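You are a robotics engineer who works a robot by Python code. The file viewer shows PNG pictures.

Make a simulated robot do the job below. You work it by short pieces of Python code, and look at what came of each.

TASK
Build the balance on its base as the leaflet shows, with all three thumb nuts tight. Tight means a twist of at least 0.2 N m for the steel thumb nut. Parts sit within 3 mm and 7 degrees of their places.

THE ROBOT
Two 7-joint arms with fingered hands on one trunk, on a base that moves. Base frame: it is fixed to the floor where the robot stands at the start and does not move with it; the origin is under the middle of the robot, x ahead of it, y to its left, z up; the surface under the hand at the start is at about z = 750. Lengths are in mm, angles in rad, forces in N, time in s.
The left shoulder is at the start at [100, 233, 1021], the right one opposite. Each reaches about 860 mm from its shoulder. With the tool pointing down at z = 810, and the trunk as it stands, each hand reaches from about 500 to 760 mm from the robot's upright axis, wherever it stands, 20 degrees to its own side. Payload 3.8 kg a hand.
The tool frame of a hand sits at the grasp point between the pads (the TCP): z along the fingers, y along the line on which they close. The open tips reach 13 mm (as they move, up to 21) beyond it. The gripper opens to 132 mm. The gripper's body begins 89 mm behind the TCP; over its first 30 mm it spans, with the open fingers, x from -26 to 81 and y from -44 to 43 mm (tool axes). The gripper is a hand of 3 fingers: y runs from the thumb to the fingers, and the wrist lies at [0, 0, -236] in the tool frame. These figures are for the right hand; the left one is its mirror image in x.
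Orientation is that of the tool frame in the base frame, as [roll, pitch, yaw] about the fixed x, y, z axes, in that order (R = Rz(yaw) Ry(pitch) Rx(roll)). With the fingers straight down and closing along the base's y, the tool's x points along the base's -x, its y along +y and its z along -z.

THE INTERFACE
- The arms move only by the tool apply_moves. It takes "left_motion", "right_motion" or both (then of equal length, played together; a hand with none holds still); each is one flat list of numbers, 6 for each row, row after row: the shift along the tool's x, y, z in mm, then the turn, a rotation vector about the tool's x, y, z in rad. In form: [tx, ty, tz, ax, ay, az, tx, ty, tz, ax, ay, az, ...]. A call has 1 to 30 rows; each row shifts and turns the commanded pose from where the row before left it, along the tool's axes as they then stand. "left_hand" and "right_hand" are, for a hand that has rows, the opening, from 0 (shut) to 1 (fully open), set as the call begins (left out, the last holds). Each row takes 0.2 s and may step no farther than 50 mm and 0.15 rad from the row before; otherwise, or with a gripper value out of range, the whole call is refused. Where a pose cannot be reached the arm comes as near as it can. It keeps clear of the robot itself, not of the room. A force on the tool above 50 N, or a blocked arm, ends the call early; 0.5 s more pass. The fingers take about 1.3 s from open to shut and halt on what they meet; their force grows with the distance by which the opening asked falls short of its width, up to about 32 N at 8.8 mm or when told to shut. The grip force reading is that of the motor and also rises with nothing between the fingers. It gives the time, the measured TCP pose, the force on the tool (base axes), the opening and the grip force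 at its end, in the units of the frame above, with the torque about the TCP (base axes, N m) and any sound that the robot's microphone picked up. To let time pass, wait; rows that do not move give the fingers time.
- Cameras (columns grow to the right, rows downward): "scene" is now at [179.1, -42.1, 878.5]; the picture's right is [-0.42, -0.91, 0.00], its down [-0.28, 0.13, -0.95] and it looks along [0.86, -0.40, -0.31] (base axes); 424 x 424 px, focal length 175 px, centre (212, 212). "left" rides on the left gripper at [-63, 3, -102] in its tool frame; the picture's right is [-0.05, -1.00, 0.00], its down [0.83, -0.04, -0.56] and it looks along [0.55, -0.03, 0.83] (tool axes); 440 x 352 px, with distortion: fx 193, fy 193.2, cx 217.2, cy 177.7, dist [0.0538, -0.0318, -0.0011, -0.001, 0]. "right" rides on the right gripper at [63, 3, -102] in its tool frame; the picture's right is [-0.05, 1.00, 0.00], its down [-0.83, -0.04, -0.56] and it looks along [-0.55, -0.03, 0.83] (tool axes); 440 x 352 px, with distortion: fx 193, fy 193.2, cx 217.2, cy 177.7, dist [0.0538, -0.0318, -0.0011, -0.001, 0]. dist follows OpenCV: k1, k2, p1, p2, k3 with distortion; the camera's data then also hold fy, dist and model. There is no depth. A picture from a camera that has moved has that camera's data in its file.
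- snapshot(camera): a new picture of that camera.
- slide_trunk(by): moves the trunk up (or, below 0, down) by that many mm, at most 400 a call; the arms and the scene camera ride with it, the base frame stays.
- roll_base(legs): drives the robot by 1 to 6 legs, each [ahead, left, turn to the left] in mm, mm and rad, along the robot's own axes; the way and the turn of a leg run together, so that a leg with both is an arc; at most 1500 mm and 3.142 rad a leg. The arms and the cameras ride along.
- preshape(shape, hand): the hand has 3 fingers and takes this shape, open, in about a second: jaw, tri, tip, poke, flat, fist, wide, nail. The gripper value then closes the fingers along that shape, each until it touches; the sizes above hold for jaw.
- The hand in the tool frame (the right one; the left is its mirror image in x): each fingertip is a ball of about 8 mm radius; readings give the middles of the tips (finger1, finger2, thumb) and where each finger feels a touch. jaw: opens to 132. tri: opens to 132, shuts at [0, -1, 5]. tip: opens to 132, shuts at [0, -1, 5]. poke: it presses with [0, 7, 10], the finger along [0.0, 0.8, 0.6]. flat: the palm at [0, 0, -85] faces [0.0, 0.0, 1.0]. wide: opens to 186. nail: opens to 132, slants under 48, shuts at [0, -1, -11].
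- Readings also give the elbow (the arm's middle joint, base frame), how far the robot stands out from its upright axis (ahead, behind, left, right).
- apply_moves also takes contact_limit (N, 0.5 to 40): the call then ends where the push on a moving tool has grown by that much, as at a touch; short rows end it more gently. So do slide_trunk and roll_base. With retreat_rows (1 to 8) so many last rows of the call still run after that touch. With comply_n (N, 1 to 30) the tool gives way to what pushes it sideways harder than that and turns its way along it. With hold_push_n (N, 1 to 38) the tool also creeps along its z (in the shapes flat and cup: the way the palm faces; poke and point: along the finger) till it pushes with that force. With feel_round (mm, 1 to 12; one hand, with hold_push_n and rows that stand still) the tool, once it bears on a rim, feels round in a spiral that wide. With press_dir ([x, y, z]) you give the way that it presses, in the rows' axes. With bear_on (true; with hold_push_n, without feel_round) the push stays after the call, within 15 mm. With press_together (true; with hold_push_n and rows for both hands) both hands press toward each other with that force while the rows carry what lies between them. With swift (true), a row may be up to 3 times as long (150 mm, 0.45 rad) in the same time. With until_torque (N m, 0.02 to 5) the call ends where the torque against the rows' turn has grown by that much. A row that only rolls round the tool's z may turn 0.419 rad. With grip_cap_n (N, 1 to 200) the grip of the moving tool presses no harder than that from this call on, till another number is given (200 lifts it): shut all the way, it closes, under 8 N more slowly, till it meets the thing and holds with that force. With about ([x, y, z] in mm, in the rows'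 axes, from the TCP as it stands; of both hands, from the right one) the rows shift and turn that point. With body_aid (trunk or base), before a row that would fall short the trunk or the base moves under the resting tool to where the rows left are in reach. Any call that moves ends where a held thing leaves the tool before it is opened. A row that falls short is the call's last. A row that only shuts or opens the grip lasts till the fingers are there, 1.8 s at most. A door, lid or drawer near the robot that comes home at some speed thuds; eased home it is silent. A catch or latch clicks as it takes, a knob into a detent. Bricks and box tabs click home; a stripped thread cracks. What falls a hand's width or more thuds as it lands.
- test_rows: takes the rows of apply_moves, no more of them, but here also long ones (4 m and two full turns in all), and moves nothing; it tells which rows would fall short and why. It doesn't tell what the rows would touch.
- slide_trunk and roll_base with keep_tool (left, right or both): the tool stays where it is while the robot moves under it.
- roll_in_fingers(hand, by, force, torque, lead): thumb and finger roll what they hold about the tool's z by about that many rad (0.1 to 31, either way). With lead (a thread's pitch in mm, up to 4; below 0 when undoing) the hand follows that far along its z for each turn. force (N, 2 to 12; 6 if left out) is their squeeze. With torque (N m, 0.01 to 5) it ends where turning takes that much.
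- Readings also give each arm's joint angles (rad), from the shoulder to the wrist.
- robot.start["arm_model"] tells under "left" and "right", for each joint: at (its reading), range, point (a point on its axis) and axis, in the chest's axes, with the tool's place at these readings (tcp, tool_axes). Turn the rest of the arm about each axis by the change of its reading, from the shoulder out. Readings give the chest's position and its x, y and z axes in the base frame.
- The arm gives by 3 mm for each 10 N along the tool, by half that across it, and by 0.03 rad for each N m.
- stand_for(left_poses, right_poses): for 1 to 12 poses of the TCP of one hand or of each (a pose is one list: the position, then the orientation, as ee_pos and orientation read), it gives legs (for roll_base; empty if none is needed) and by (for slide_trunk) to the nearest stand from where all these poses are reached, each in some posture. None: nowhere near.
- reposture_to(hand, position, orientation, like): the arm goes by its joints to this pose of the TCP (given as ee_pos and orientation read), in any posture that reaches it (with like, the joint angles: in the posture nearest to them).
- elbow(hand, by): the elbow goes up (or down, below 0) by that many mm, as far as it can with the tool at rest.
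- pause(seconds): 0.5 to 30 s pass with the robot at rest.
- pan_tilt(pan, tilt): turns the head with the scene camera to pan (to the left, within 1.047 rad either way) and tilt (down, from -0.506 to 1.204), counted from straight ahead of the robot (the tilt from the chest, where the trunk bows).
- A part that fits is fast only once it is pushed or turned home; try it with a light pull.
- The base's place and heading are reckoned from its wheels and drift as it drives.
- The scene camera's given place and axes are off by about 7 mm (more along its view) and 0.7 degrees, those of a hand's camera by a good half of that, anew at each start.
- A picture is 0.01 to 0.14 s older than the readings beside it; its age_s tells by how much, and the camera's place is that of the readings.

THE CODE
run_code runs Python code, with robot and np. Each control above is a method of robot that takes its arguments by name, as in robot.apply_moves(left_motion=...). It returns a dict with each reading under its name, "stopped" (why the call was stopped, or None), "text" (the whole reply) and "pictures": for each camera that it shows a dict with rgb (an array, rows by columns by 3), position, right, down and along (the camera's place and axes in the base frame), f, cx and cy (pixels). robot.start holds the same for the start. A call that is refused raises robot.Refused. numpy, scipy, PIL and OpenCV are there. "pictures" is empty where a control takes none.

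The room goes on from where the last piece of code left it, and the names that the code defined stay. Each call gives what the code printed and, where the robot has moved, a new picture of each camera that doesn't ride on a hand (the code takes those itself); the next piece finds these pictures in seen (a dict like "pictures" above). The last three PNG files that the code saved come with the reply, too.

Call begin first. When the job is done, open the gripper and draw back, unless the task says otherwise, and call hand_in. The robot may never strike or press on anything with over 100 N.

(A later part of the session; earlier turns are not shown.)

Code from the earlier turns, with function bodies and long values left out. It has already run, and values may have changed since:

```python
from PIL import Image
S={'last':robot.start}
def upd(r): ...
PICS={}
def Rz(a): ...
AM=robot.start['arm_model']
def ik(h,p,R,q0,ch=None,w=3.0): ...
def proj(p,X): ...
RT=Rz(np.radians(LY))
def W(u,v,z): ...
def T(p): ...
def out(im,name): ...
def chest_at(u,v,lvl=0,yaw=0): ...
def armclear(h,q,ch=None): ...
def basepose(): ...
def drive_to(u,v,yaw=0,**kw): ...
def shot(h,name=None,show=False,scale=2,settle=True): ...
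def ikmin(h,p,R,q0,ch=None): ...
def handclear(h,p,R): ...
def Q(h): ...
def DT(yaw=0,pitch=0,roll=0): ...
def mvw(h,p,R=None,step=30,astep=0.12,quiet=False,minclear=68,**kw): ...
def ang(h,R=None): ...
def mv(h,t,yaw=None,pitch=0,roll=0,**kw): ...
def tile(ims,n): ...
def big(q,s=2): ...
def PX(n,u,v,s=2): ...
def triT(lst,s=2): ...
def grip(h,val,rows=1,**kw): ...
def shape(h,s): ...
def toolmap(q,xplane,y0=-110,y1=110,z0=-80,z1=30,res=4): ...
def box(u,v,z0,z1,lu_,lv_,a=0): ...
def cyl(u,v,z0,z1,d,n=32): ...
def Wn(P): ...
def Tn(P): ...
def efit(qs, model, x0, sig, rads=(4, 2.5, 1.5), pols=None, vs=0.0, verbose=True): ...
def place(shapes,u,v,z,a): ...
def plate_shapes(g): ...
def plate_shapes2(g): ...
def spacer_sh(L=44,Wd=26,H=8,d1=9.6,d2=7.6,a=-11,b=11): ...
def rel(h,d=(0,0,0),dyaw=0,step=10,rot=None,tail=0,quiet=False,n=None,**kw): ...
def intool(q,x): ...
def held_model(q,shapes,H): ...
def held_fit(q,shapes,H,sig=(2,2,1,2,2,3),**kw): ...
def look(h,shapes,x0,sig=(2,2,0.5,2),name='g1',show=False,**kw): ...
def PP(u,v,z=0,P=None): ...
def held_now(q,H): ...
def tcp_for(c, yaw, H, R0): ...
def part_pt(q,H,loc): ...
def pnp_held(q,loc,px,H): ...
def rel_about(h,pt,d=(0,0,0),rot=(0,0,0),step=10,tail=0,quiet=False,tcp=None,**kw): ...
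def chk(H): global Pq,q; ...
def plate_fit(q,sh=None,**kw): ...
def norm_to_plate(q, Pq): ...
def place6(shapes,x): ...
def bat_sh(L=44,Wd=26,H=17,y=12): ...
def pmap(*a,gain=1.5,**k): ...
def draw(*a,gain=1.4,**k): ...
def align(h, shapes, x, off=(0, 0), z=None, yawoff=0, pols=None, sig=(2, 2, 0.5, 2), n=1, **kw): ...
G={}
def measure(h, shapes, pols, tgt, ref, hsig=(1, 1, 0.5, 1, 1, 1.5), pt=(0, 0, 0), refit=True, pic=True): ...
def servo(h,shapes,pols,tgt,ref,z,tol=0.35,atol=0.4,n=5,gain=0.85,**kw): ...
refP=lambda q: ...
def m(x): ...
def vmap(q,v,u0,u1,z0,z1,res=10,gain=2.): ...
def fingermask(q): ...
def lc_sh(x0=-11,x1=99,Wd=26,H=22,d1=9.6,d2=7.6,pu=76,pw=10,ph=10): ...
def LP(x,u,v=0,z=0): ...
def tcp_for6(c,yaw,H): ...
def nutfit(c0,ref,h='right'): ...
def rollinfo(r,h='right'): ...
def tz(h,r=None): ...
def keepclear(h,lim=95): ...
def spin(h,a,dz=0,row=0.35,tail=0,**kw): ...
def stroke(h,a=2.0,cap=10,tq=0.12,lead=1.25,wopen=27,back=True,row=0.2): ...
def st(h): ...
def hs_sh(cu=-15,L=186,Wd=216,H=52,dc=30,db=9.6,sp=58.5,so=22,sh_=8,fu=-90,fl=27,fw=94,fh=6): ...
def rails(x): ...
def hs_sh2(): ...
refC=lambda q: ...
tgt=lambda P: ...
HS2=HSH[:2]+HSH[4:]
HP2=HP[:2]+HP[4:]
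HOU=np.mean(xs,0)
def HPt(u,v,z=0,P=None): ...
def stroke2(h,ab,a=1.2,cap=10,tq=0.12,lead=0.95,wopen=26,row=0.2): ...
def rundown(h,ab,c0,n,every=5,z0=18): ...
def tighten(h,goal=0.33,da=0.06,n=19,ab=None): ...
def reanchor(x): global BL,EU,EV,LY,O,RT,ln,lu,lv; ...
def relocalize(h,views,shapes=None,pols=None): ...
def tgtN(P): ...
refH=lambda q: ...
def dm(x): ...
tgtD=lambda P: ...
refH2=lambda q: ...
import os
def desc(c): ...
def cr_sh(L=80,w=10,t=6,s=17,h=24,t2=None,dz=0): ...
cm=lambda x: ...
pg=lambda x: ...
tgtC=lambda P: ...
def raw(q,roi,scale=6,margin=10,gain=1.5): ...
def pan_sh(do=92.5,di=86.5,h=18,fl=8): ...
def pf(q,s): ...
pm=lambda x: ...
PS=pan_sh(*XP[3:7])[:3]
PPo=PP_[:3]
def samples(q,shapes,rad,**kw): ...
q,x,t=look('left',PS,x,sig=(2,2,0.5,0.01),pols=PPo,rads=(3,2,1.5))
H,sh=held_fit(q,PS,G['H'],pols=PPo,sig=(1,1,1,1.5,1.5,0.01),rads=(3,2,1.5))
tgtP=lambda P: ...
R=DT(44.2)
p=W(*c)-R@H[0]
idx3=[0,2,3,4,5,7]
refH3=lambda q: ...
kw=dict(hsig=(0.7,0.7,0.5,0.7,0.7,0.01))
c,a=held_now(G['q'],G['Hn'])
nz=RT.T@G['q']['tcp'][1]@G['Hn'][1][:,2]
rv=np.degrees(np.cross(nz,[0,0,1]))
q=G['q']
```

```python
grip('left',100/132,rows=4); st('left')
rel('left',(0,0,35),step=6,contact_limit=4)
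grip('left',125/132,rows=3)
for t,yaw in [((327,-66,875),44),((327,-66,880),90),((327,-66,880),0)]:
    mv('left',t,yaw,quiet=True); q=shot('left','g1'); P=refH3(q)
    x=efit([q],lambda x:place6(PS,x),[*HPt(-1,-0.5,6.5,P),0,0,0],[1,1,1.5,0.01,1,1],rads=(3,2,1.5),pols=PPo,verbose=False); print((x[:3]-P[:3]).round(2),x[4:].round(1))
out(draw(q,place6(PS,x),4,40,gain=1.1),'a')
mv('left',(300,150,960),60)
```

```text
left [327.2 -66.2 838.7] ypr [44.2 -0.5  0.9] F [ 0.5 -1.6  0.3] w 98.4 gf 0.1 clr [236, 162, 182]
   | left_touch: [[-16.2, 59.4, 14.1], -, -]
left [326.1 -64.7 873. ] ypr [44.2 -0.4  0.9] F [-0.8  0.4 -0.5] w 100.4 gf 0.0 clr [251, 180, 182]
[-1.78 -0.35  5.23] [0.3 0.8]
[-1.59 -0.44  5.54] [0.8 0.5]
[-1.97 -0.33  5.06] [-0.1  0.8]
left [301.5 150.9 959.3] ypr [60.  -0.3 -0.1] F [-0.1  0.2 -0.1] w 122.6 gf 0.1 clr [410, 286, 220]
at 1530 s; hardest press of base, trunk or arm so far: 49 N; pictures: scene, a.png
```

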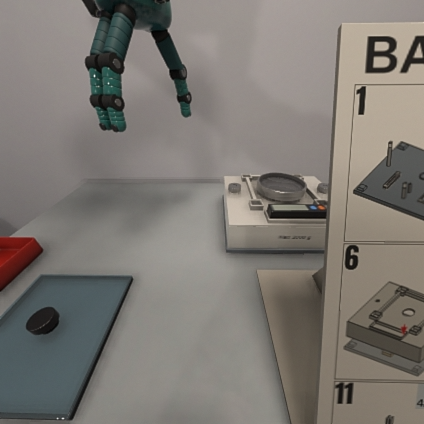

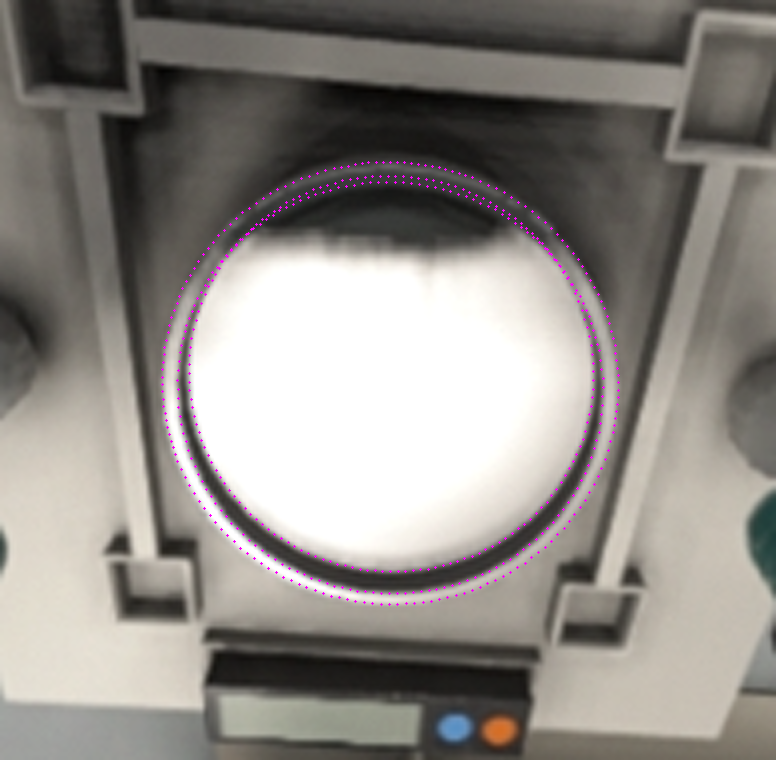

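```python
print(basepose(), S['last'].get('chest_position'), [k for k in S['last'].keys()])
```

```text
(np.float64(-179.10994040286286), np.float64(65.92253346321259), np.float64(0.2805244567698679)) None ['stopped', 'text', 'clock', 'left_ee_pos', 'left_orientation', 'left_force', 'left_torque', 'left_grip_width', 'left_grip_force', 'left_shape', 'left_fingertips', 'left_joint angles', 'left_elbow', 'right_ee_pos', 'right_orientation', 'right_force', 'right_torque', 'right_grip_width', 'right_grip_force', 'right_shape', 'right_fingertips', 'right_joint angles', 'right_elbow', "left joints allow a turn about the tool's z of", 'trunk travel left (down, up)', 'robot x, y, heading', 'stands out', 'chest position', 'chest axes', 'head pan, tilt', 'hardest press of base, trunk or arm so far', 'stops so far', 'pictures']
at 1530 s; hardest press of base, trunk or arm so far: 49 N; pictures: none, as the robot has not moved
```

```python
print(T(S['last']['chest position']),S['last']['chest axes'])
pts={'p1':(446,-320,835),'p4':(446,-500,835),'p4h':(446,-500,900),'pane2':(403,-460,822),'sBL':(*HPt(58,58)[:2],895),'sBLh':(*HPt(58,58)[:2],985),'sFR':(*HPt(-58,-58)[:2],895),'sFL':(*HPt(-58,58)[:2],895)}
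for bv in (-60,-90,-120,-150):
    ch=chest_at(-172,bv,-50); o=[]
    for k,t in pts.items():
        q,e,m=ik('right',W(*t),DT(0),Q('right'),ch); o.append('%s e%.0f q4 %.2f c%d'%(k,e,q[3],min(armclear('right',q,ch))))
    print(bv,' | '.join(o))
print(AM['right']['range'])
```

```text
[-155.84    64.603 1127.   ] [[0.9096, -0.2321, -0.3447], [0.2472, 0.969, -0.0001], [0.334, -0.0851, 0.9387]]
-60 p1 e0 q4 1.12 c117 | p4 e0 q4 0.81 c120 | p4h e0 q4 0.85 c152 | pane2 e0 q4 1.22 c139 | sBL e0 q4 1.01 c147 | sBLh e0 q4 0.97 c188 | sFR e0 q4 1.88 c124 | sFL e0 q4 1.60 c125
-90 p1 e0 q4 1.12 c119 | p4 e0 q4 0.91 c134 | p4h e0 q4 0.94 c164 | pane2 e0 q4 1.28 c152 | sBL e0 q4 0.88 c143 | sBLh e0 q4 0.83 c184 | sFR e0 q4 1.82 c124 | sFL e0 q4 1.51 c125
-120 p1 e0 q4 1.11 c121 | p4 e0 q4 0.98 c149 | p4h e0 q4 1.01 c174 | pane2 e0 q4 1.32 c165 | sBL e0 q4 0.70 c137 | sBLh e0 q4 0.63 c179 | sFR e0 q4 1.76 c124 | sFL e0 q4 1.40 c125
-150 p1 e0 q4 1.09 c124 | p4 e0 q4 1.03 c162 | p4h e0 q4 1.06 c186 | pane2 e0 q4 1.35 c177 | sBL e0 q4 0.38 c129 | sBLh e2 q4 0.24 c173 | sFR e0 q4 1.68 c124 | sFL e0 q4 1.27 c125
[[-1.15192, 2.96706], [-0.40143, 2.56563], [-2.56563, 2.56563], [0.03491, 2.51327], [-2.86234, 2.86234], [-2.00713, 2.00713], [-3.00197, 3.00197]]
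at 1530 s; hardest press of base, trunk or arm so far: 49 N; pictures: none, as the robot has not moved
```

```python
mv('left',(300,330,1000),90); keepclear('right',200)
drive_to(-176,-80); st('left'); st('right')
HSx=[HS2[i] for i in idx3]; HPx=[HP2[i] for i in idx3]
grip('right',120/132,rows=3)
x=relocalize('right',[((320,-67,930),0),((330,-80,930),-60),((330,-60,930),60)],HSx,HPx); print(x,x-HOU)
```

```text
left [298.9 329.3 998.1] ypr [89.9 -0.   0. ] F [-0.2 -1.2  0.7] w 122.6 gf 0.0 clr [419, 430, 375]
base [-176.8  -77.9   -0.1] None []
left [303.  183.7 999.1] ypr [89.4 -0.   0. ] F [1.3 0.2 0.4] w 122.6 gf 0.0 clr [328, 332, 256]
right [ 319.2 -437.7 1000.6] ypr [-0.6  0.1 -0.1] F [-0.  -0.6 -0.3] w 77.7 gf 0.1 clr [250, 244, 190]
fit [329.26 -68.13 817.18  -0.78] sd [0.07 0.04 0.07 0.03] n [574] rms 0.19 
fit [328.   -67.53 817.29  -0.82] sd [0.04 0.04 0.07 0.03] n [640] rms 0.18 
fit [328.46 -66.77 816.75  -0.81] sd [0.04 0.04 0.08 0.03] n [608] rms 0.19 
[328.575 -67.476 817.071  -0.802] [-0.559 -0.084 -0.704 -0.042]
at 1548 s; hardest press of base, trunk or arm so far: 49 N; pictures: scene, a.png
```

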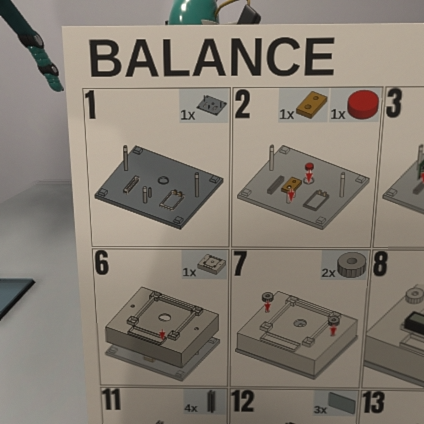

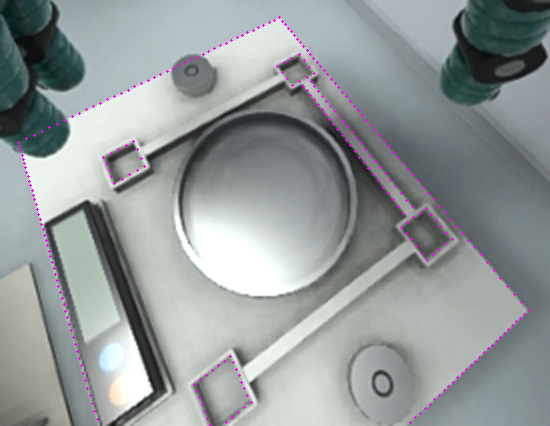

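```python
grip('right',50/132,rows=4)
mv('right',(400,-300,930),0,quiet=True)
mv('right',(440,-322,872),0,step=12,contact_limit=4); q=shot('right','u1',show=True)
mv('right',(420,-340,885),-45,step=15,quiet=True)
mv('right',(425,-375,870),-90,step=15,contact_limit=4); q=shot('right','u2',show=True)
mv('right',(420,-280,870),-90,step=15,contact_limit=4); q=shot('right','u3',show=True)
```

```text
right [ 438.6 -323.1  871.1] ypr [ 0.1 -0.1 -0.1] F [-1.1 -0.4  0.4] w 50.7 gf 0.1 clr [148, 158, 292]
right [ 425.2 -373.2  868.8] ypr [-89.9  -0.4  -0. ] F [-0.9 -0.4  0.6] w 50.7 gf 0.1 clr [168, 172, 279]
right [ 421.  -279.8  871.9] ypr [-89.6   0.1  -0. ] F [ 0.3 -0.4 -0.8] w 50.7 gf 0.0 clr [163, 173, 275]
at 1566 s; hardest press of base, trunk or arm so far: 49 N; pictures: scene, u1.png, u2.png, u3.png
```

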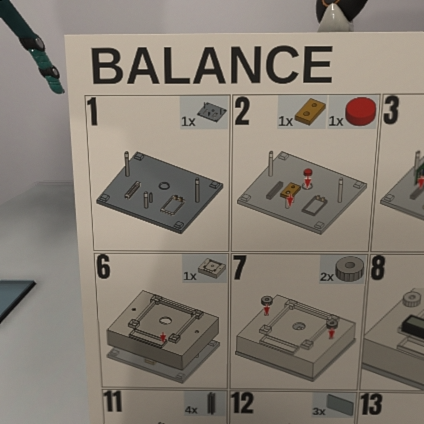

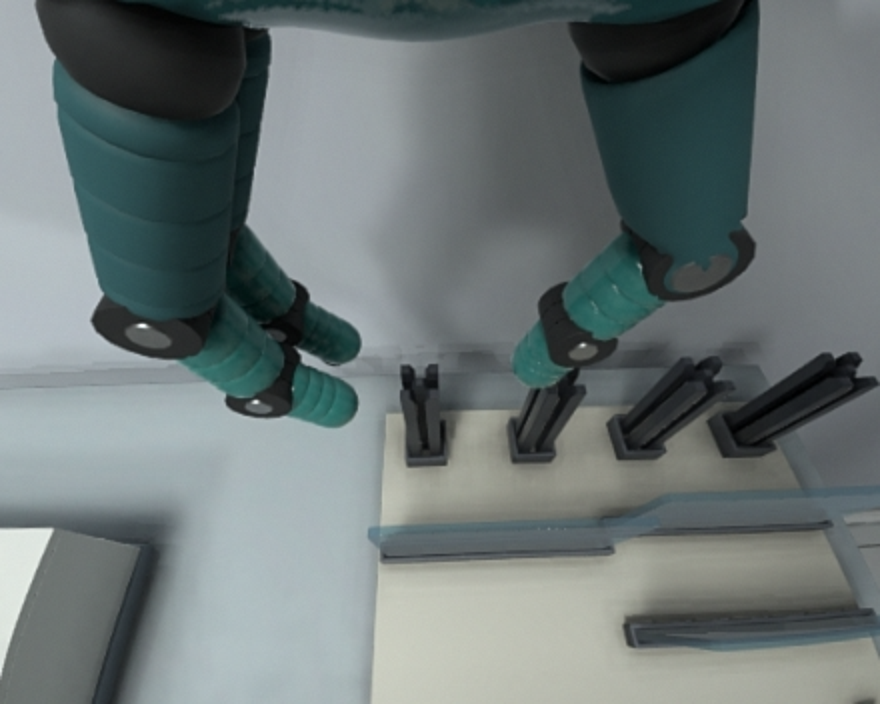

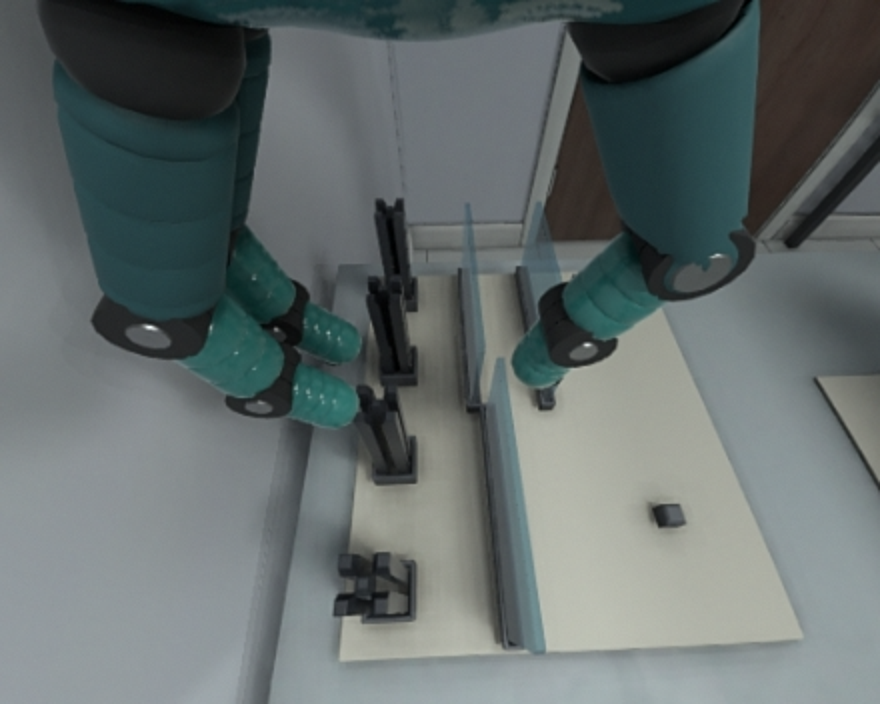

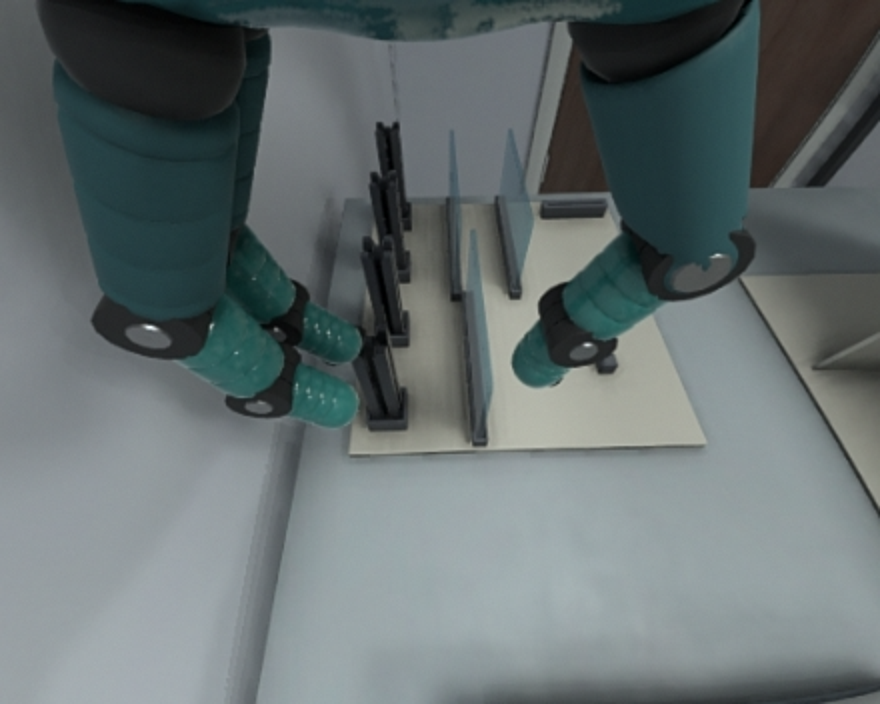

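```python
def post_sh(Wd=16,b=5.5,Hh=80):
    o=(Wd-b)/2
    return [box(sx*o,sy*o,-Hh+10,0,b,b) for sx in(-1,1) for sy in(-1,1)]
def post_out(Wd=16,Hh=80,z0=10): return [box(0,0,-Hh+z0,0,Wd,Wd)]
print(triT([('u1',401,366),('u2',335,614)]), triT([('u1',438,365),('u2',339,556)]))
qs=[PICS[n] for n in('u1','u2','u3')]
roi=box(446,-321,757,842,26,26)
out(tile([raw(q,roi,12,4,gain=2.6) for q in qs],3),'a')
```

```text
(array([ 456.7, -308.3,  839.5]), [0.3, 0.3]) (array([ 457.8, -323.5,  837. ]), [0.1, 0.1])
at 1566 s; hardest press of base, trunk or arm so far: 49 N; pictures: none, as the robot has not moved
```

```python
roi=box(449,-317,757,842,26,26)
out(tile([raw(q,roi,12,4,gain=2.6) for q in qs],3),'b')
```

```text
at 1566 s; hardest press of base, trunk or arm so far: 49 N; pictures: none, as the robot has not moved
```

```python
ims=[raw(q,roi,12,4,gain=2.6) for q in qs]; print([i.shape for i in ims], out, os.path.getsize('b.png'))
```

```text
[(840, 504, 3), (756, 756, 3), (864, 552, 3)] <function out at 0x7fbc709c6de0> 560420
at 1566 s; hardest press of base, trunk or arm so far: 49 N; pictures: none, as the robot has not moved
```

```python
im=tile(ims,3); print(im.shape,im.dtype); Image.fromarray(im).save('post.png'); print(os.getcwd())
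```

```text
(864, 2268, 3) uint8
/workdir/runs/start0
at 1566 s; hardest press of base, trunk or arm so far: 49 N; pictures: none, as the robot has not moved
```

```python
def hcat(ims):
    h=max(i.shape[0] for i in ims); return np.hstack([np.pad(i,((0,h-i.shape[0]),(0,4),(0,0))) for i in ims])
out(hcat([raw(q,roi,10,4,gain=2.6) for q in qs]),'a')
```

```text
at 1566 s; hardest press of base, trunk or arm so far: 49 N; pictures: a.png
```

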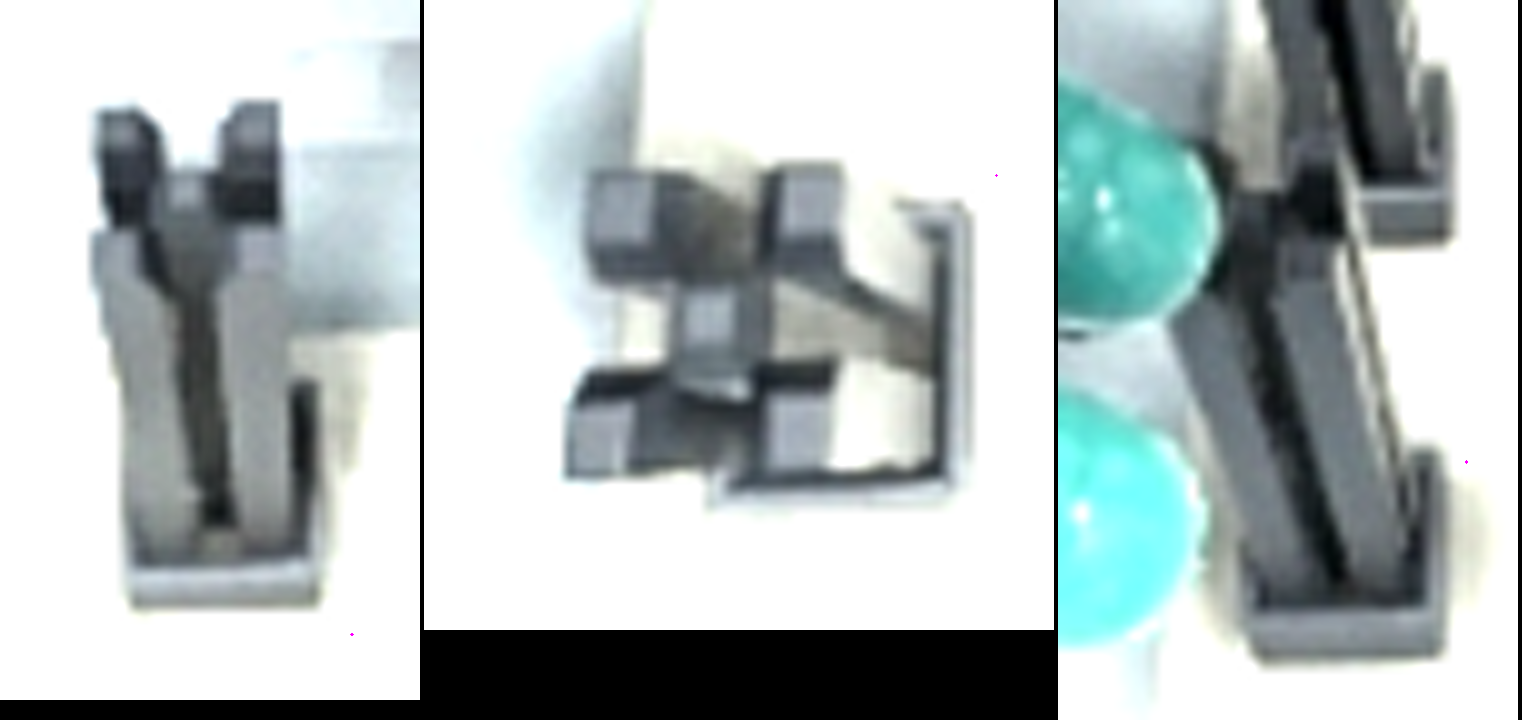

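```python
def psh(Wd=16,Hh=80,z0=10): return [box(0,0,-Hh+z0,0,Wd,Wd)]
def pfit(qs,x0,vs=0.6,sig=(2,2,2,2,1),rads=(3,2,1.5)):
    return efit(qs,lambda x:place(psh(x[4]),*x[:4]),x0,sig,rads=rads,pols=[(1,1,1)],vs=vs)
PO=[]
for v in (-315.5,-375.5,-435.5,-495.5):
    x=pfit([PICS['u1'],PICS['u2']] ,[449+(v+315.5)*0.013,v,838,-0.8,16],rads=(4,3,2,1.5)); PO.append(x)
sh=[place(psh(x[4]),*x[:4])[0] for x in PO]
out(draw(PICS['u1'],sh,6,10,gain=2),'a'); out(draw(PICS['u2'],sh,5,10,gain=2),'b')
```

```text
fit [ 448.52 -315.77  839.     -0.22   16.73] sd [0.48 0.36 1.14 0.64 0.21] n [71, 74] rms 0.33 [ 0.3 -0.6  0.1 -0.3  0.6  0. ]
fit [ 448.92 -374.49  836.84   -1.33   15.59] sd [0.48 0.5  1.18 1.05 0.18] n [54, 51] rms 0.25 [-0.5 -0.2 -0.1  0.6  0.3  0. ]
fit [ 447.92 -434.3   838.19   -1.11   15.49] sd [0.41 0.63 0.81 0.95 0.14] n [91, 65] rms 0.22 [-0.   0.1  0.1  0.1 -0.  -0. ]
fit [ 447.62 -495.01  837.36   -0.35   15.72] sd [0.4  0.77 0.71 0.97 0.16] n [101, 63] rms 0.18 [ 0.3  0.   0.  -0.2  0.  -0.1]
at 1566 s; hardest press of base, trunk or arm so far: 49 N; pictures: a.png, b.png
```

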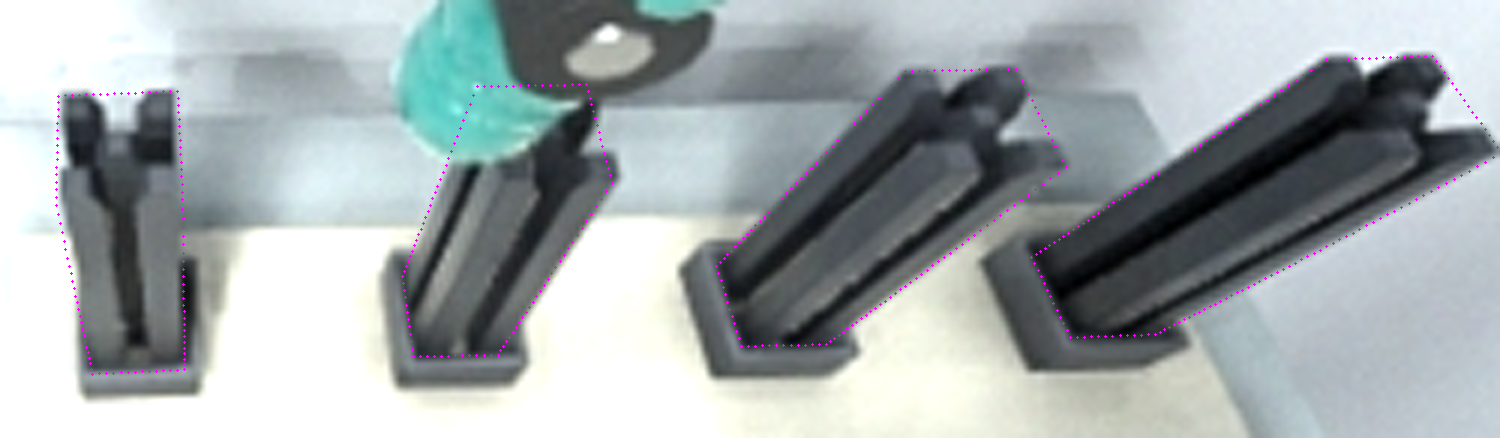

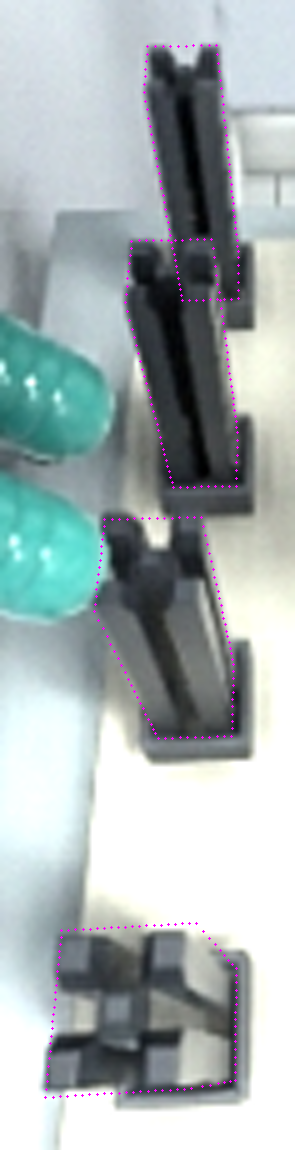

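```python
PSH=psh(15.9); PPL=[(1,1,1)]
def lookpost(h,x0,name='g1',show=False,sig=(1.5,1.5,0.3,1.5,1,1),shp=None):
    q=shot(h,name,show=show); x=efit([q],lambda x:place6(shp or PSH,x),np.r_[x0[:4],0,0],sig,rads=(3,2,1.5),pols=PPL); t=T(q['tcp'][0])
    print('  tcp',t.round(1),'part-tcp',(x[:3]-t).round(2),'yaw',ang(h,q['tcp'][1]).round(2)); return q,x,t
grip('right',32/132,rows=4)
mv('right',(449.5,-315.3,872),-90.8,step=12)
mv('right',(449.5,-315.3,856),-90.8,step=6,contact_limit=3)
q,x,t=lookpost('right',[449.5,-315.3,837,-0.8],show=True); print(q['tips'])
out(draw(q,place6(PSH,x),10,14,gain=2),'a')
```

```text
right [ 447.  -318.1  870.8] ypr [-90.7  -0.   -0.1] F [ 0.  -0.4  0.3] w 32.9 gf 0.1 clr [154, 165, 303]
right [ 451.5 -315.1  856.4] ypr [-91.1  -0.   -0.1] F [0.6 0.9 0.4] w 32.9 gf 0.0 clr [149, 160, 306]
fit [ 450.08 -316.09  837.01   -0.78    0.66    0.88] sd [0.1  0.29 0.24 0.76 0.27 0.32] n [72] rms 0.26 
  tcp [ 451.8 -315.   856. ] part-tcp [ -1.68  -1.13 -18.99] yaw [-91.15   0.    -0.11]
[[ 12.3  24.4   5.2]
 [-12.2  23.9   6.8]
 [ -0.7 -25.4   3.7]]
at 1571 s; hardest press of base, trunk or arm so far: 49 N; pictures: scene, g1.png, a.png
```

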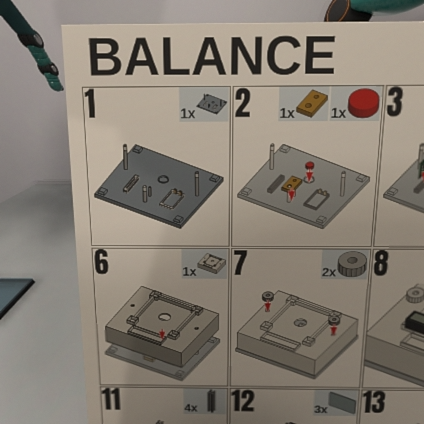

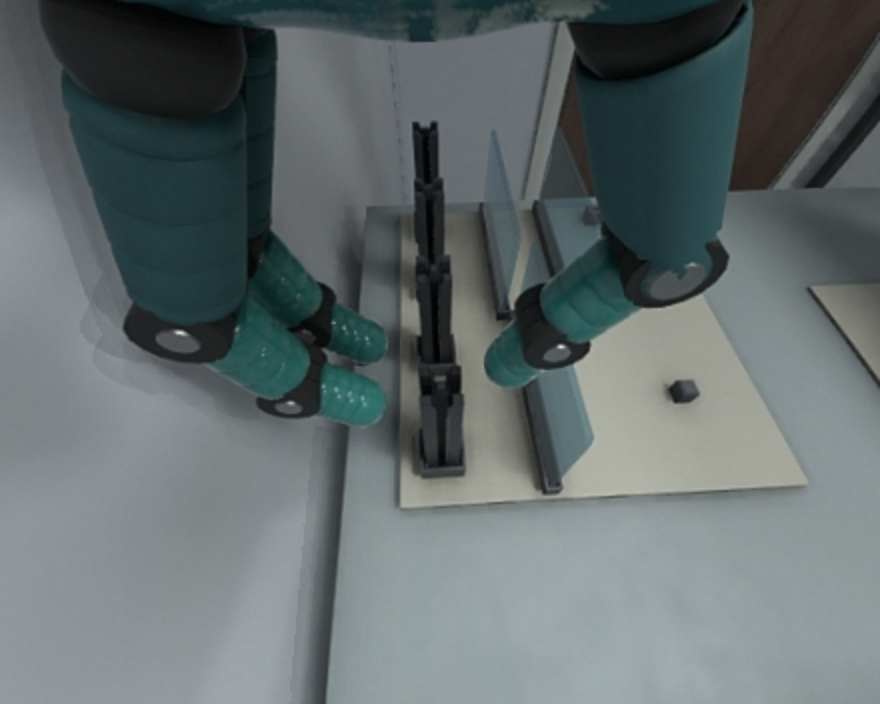

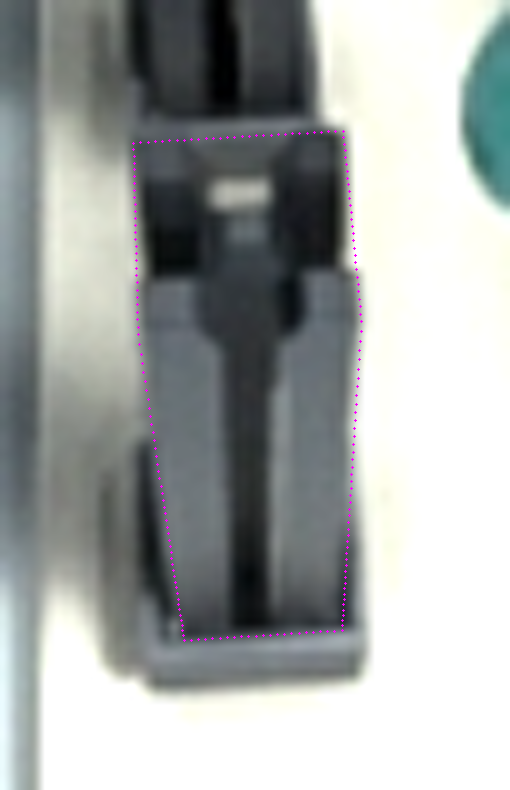

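```python
rel('right',(450.2-t[0],-315.4-t[1],-10),dyaw=0.3,step=4,contact_limit=3)
q=shot('right','g1'); t=T(q['tcp'][0]); print(t)
rel('right',(450.2-t[0],-315.4-t[1],830-t[2]),step=3,contact_limit=3)
q=shot('right','g2'); t=T(q['tcp'][0]); print(t)
out(hcat([raw(PICS[n],box(450,-315.4,757,842,50,30),7,4,gain=2.0) for n in ('g1','g2')]),'a')
```

```text
right [ 449.4 -315.5  846.2] ypr [-90.7   0.1  -0.1] F [-0.4  0.2 -0.3] w 32.9 gf 0.0 clr [144, 155, 304]
[ 449.831 -315.477  846.575]
right [ 450.4 -314.4  830.2] ypr [-90.7  -0.1  -0.1] F [ 0.8 -0.1  0.6] w 32.9 gf 0.0 clr [136, 146, 304]
[ 449.672 -314.624  829.472]
at 1574 s; hardest press of base, trunk or arm so far: 49 N; pictures: scene, a.png
```

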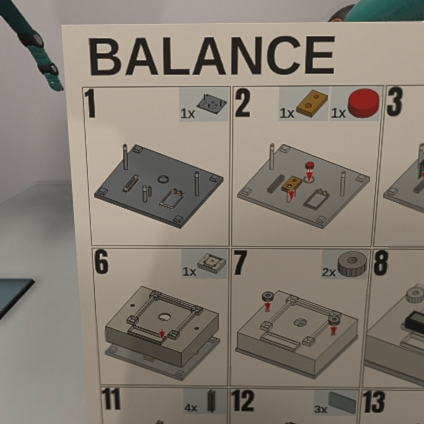

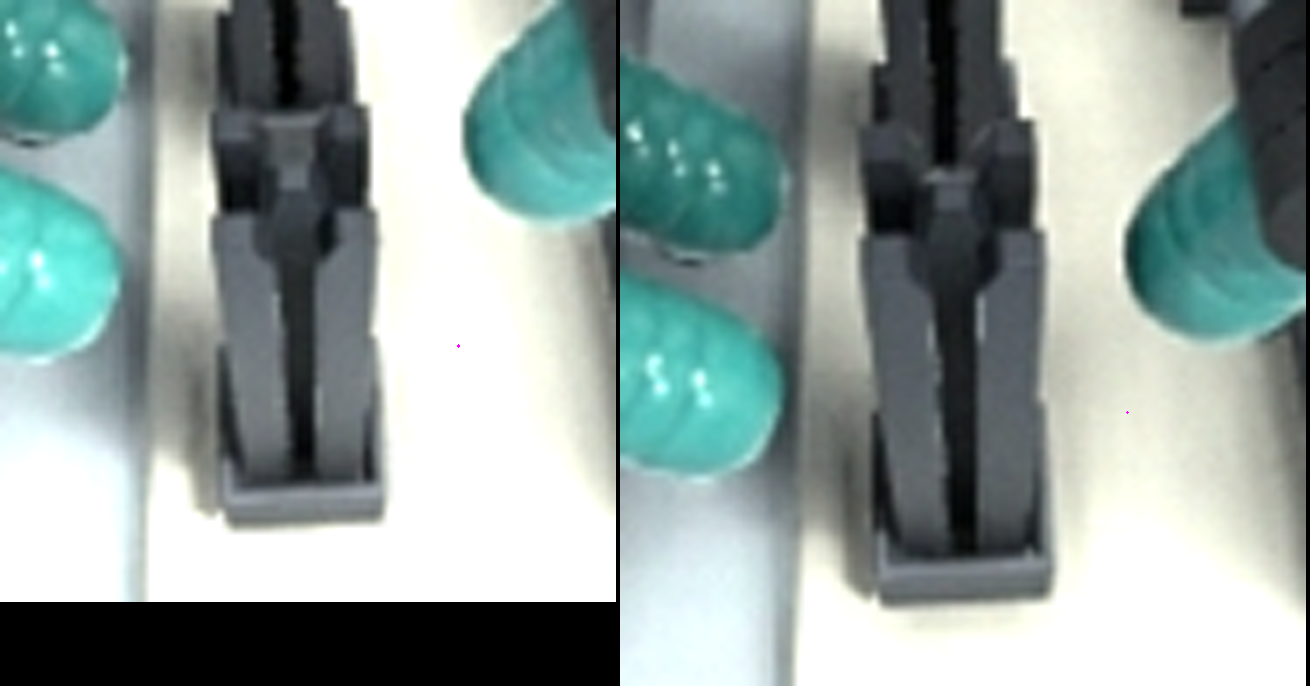

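```python
rel('right',(-0.3,-0.7,0),quiet=True)
grip('right',0,rows=6,grip_cap_n=4); st('right')
q=shot('right','g1'); print(T(q['tcp'][0]),q['tips'])
grip('right',0,rows=3,grip_cap_n=8); st('right')
q=shot('right','g2'); print(T(q['tcp'][0]),q['tips'])
out(hcat([raw(PICS[n],box(450,-315.4,757,842,50,30),7,4,gain=2.0) for n in ('g1','g2')]),'a')
```

```text
right [ 450.2 -314.3  830.3] ypr [-90.7   0.1  -0.1] F [ 0.  -0.2  0.2] w 10.2 gf 2.9 clr [136, 146, 304]
   | right_touch: [[6.1, 8.8, 4.3], [-9.1, 8.2, 6.4], [-0.3, -8.0, 3.6]]
[ 449.698 -314.681  829.627] [[ 11.9  13.2   5.2]
 [-11.4  14.1   6.4]
 [  0.2 -15.4   3.8]]
right [ 450.2 -314.3  830.1] ypr [-90.7   0.1  -0.1] F [-0.2  0.1  0.2] w 10.3 gf 5.5 clr [136, 146, 304]
   | right_touch: [[6.0, 8.7, 5.0], [-9.7, 7.9, 4.7], [0.3, -6.5, 4.4]]
[ 449.644 -314.651  829.48 ] [[ 11.5  12.3   4.8]
 [-11.7  13.9   5.5]
 [ -0.4 -13.7   4.2]]
at 1579 s; hardest press of base, trunk or arm so far: 49 N; pictures: scene, a.png
```

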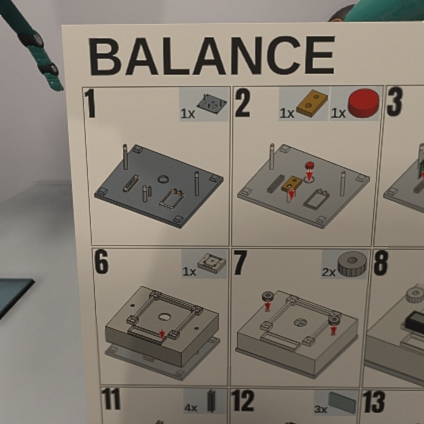

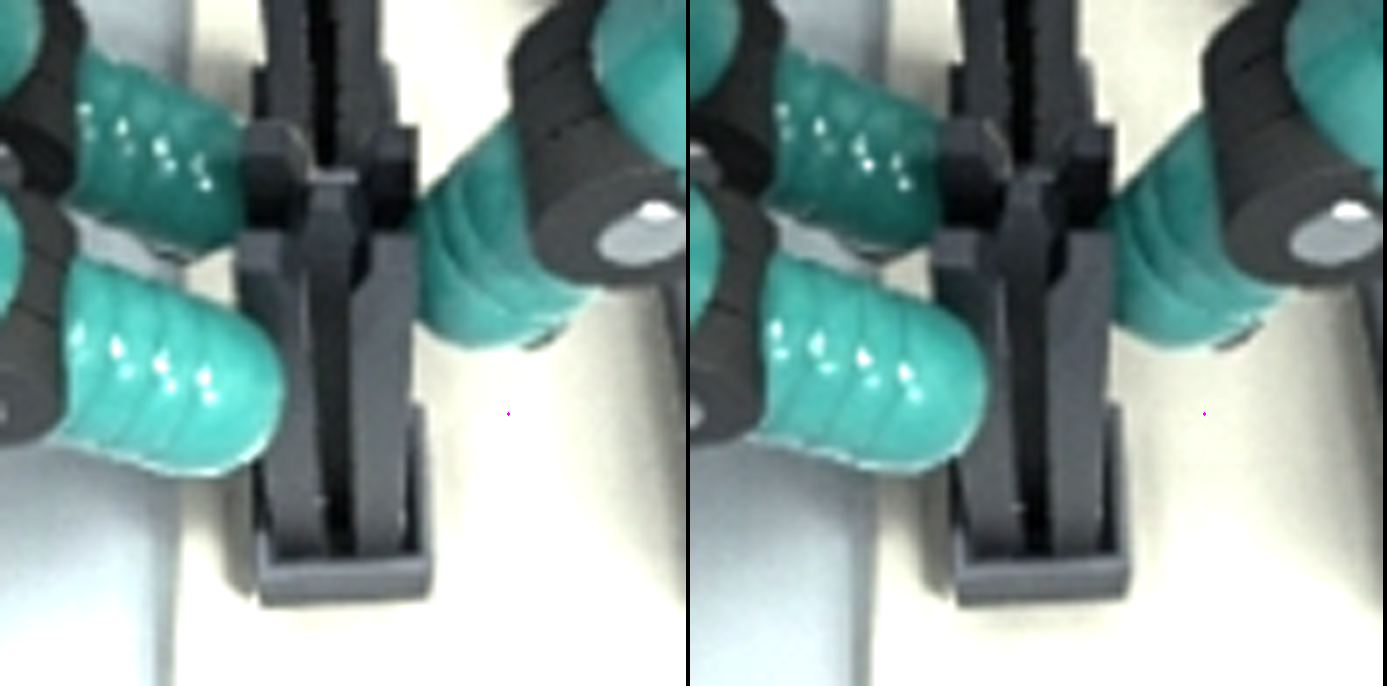

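```python
grip('right',0,rows=3,grip_cap_n=10); st('right')
rel('right',(0,0,5),step=1.5,contact_limit=4)
q=shot('right','g1'); print(T(q['tcp'][0]),q['tips'])
rel('right',(0,0,12),step=2,contact_limit=4)
q=shot('right','g2'); print(T(q['tcp'][0]),q['tips'])
out(hcat([raw(PICS[n],box(450,-315.4,757,858,50,30),7,4,gain=2.0) for n in ('g1','g2')]),'a')
```

```text
right [ 450.4 -314.4  829.9] ypr [-90.7   0.1   0. ] F [0.3 0.2 0.1] w 10.3 gf 8.0 clr [136, 146, 304]
   | right_touch: [[5.8, 7.1, 4.5], [-10.9, 6.1, 5.3], [0.1, -5.5, 1.8]]
right [ 449.5 -316.1  833.2] ypr [-90.7   0.1   0. ] F [ 0.2 -0.  -2.1] w 9.8 gf 7.4 clr [138, 148, 303]
   | right_touch: [[5.9, 7.7, 4.0], [-10.4, 5.8, 5.2], [-0.2, -4.6, 2.0]]
[ 449.737 -315.897  833.533] [[ 11.3  11.5   4.8]
 [-12.1  11.8   4.8]
 [  0.  -12.1   2. ]]
right [ 449.7 -314.2  846.4] ypr [-90.7   0.1   0.1] F [ 0.6  0.1 -0.2] w 8.4 gf 7.2 clr [144, 154, 304]
   | right_touch: [[4.1, 7.1, 3.5], [-10.5, 6.5, 4.6], [-0.7, -7.6, 4.0]]
[ 449.293 -314.767  846.   ] [[ 12.1   9.3   4.5]
 [-12.1  11.8   4.8]
 [ -0.3 -10.8   2.6]]
at 1583 s; hardest press of base, trunk or arm so far: 49 N; pictures: scene, a.png
```

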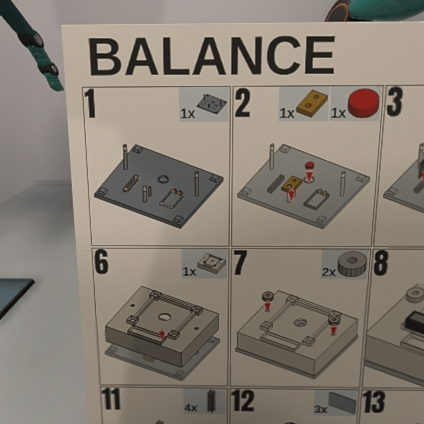

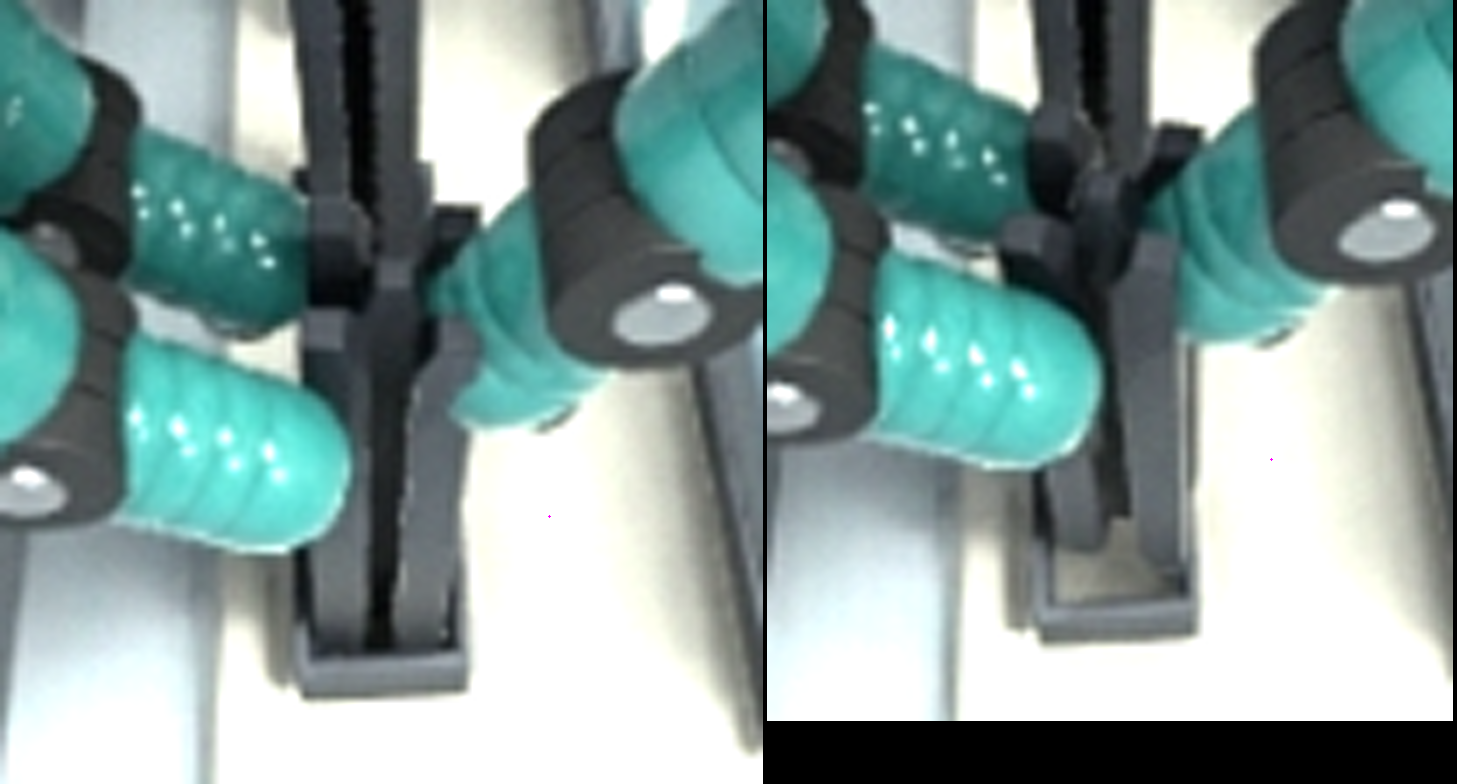

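```python
upd(robot.pause(seconds=3)); st('right')
q=shot('right','g1'); print(T(q['tcp'][0]),q['tips'])
out(hcat([raw(PICS[n],box(450,-315.4,770,858,40,30),10,4,gain=2.0) for n in ('g2','g1')]),'a')
```

```text
right [ 449.6 -314.3  846.1] ypr [-90.7   0.1   0. ] F [-0.  -0.  -0.3] w 8.5 gf 7.4 clr [143, 153, 303]
   | right_touch: [[4.0, 7.4, 3.5], [-10.3, 5.7, 4.8], [-0.4, -7.8, 3.0]]
[ 449.266 -314.675  845.903] [[ 12.1   9.3   4.5]
 [-12.1  11.8   4.8]
 [ -0.3 -10.8   2.6]]
at 1587 s; hardest press of base, trunk or arm so far: 49 N; pictures: scene, a.png
```

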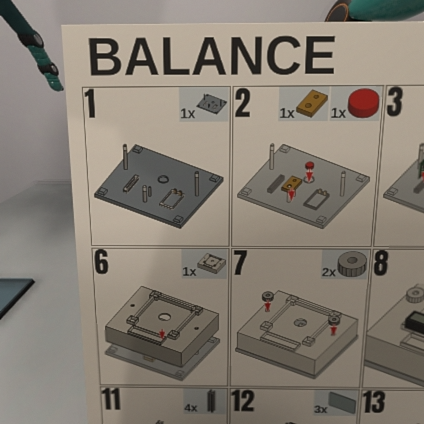

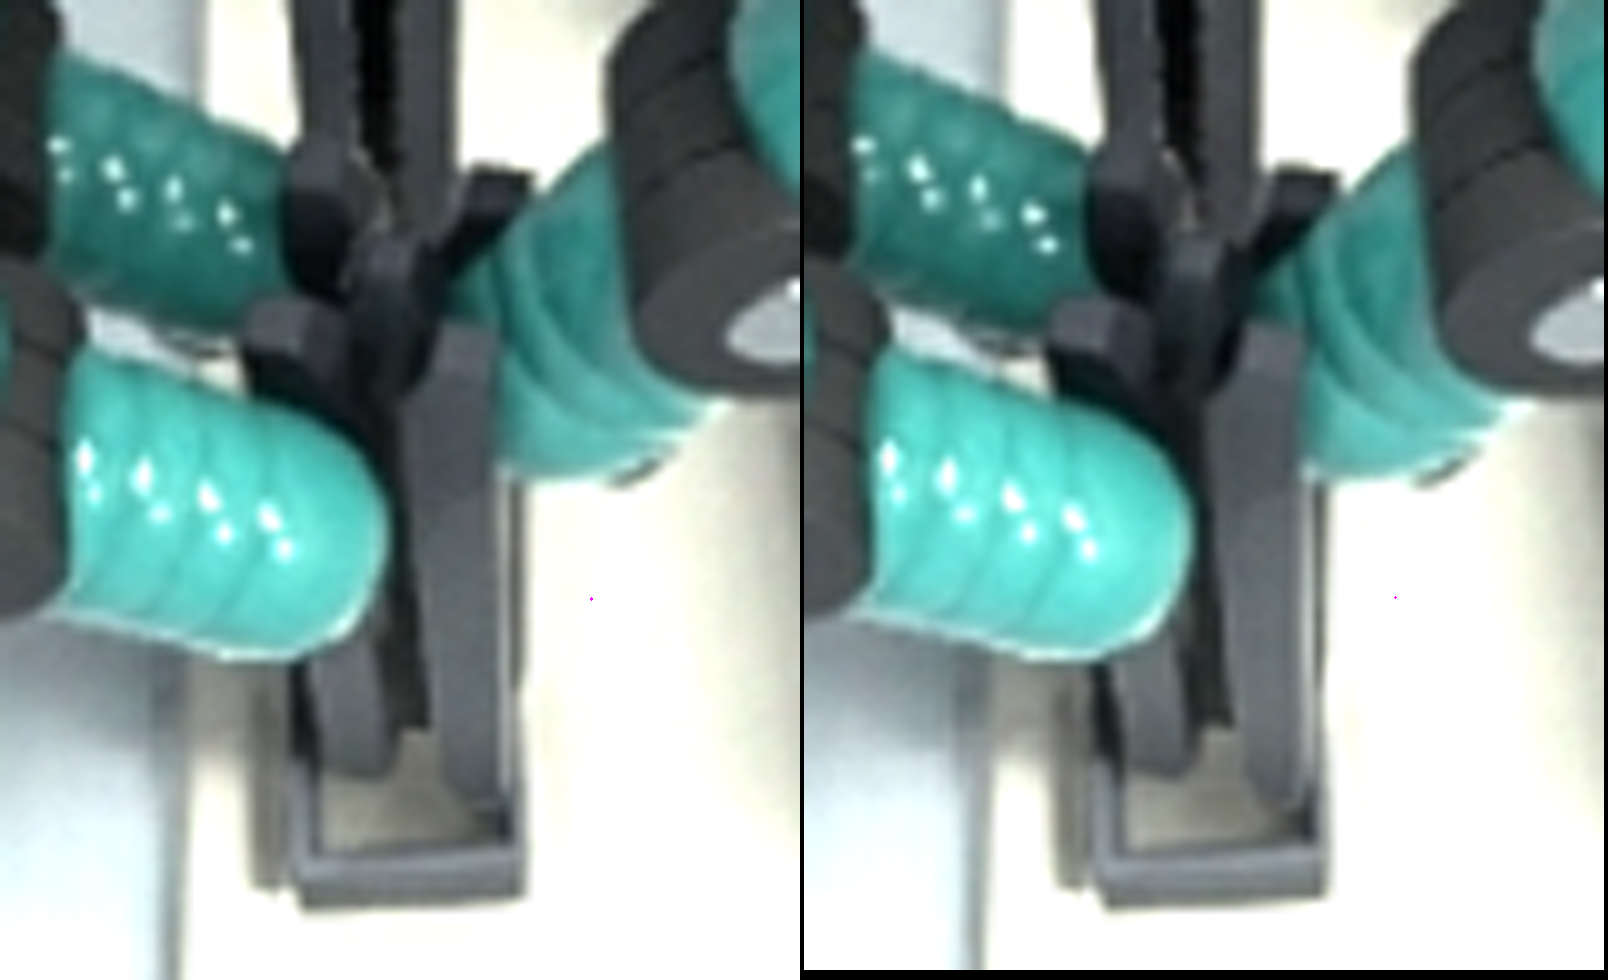

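```python
rel('right',(-4,0,80),step=12,contact_limit=5)
mv('right',(400,-240,926),-90,step=12,quiet=True)
mv('right',(380,-225,926),-20,step=12)
q=shot('right','g1',show=True); print(T(q['tcp'][0]),q['tips'])
H0=(np.array([-1.5,0.5,-7.3]),DT(-90.7).T@RT@Rz(np.radians(-14)))
sh=held_model(q,psh(16,80,0),H0)(np.zeros(6))
out(hcat([raw(q,sh[0],10,10,gain=1.8),draw(q,sh,10,10,gain=1.8)]),'a')
a=proj(q,Wn(sh[0])); print(np.maximum(a.min(0)-10,0).astype(int),(a.max(0)+10).astype(int))
```

```text
right [ 446.3 -315.6  925. ] ypr [-90.7   0.1   0. ] F [ 0.3 -0.4 -1.5] w 8.5 gf 6.9 clr [177, 191, 299]
   | right_touch: [[4.1, 7.3, 4.1], [-9.5, 5.9, 4.7], [-1.2, -7.8, 3.7]]
right [ 380.2 -226.   925.1] ypr [-19.9  -0.1   0.4] F [ 0.9  0.1 -0.2] w 9.2 gf 4.5 clr [179, 194, 233]
   | right_touch: [-, [-9.9, 5.7, 5.3], [-2.1, -9.3, 4.4]]
[ 380.241 -225.71   925.735] [[ 11.2   9.5   2.8]
 [-12.1  11.8   4.8]
 [ -0.4 -11.9   4.3]]
[198 112] [248 200]
at 1596 s; hardest press of base, trunk or arm so far: 49 N; pictures: scene, g1.png, a.png
```

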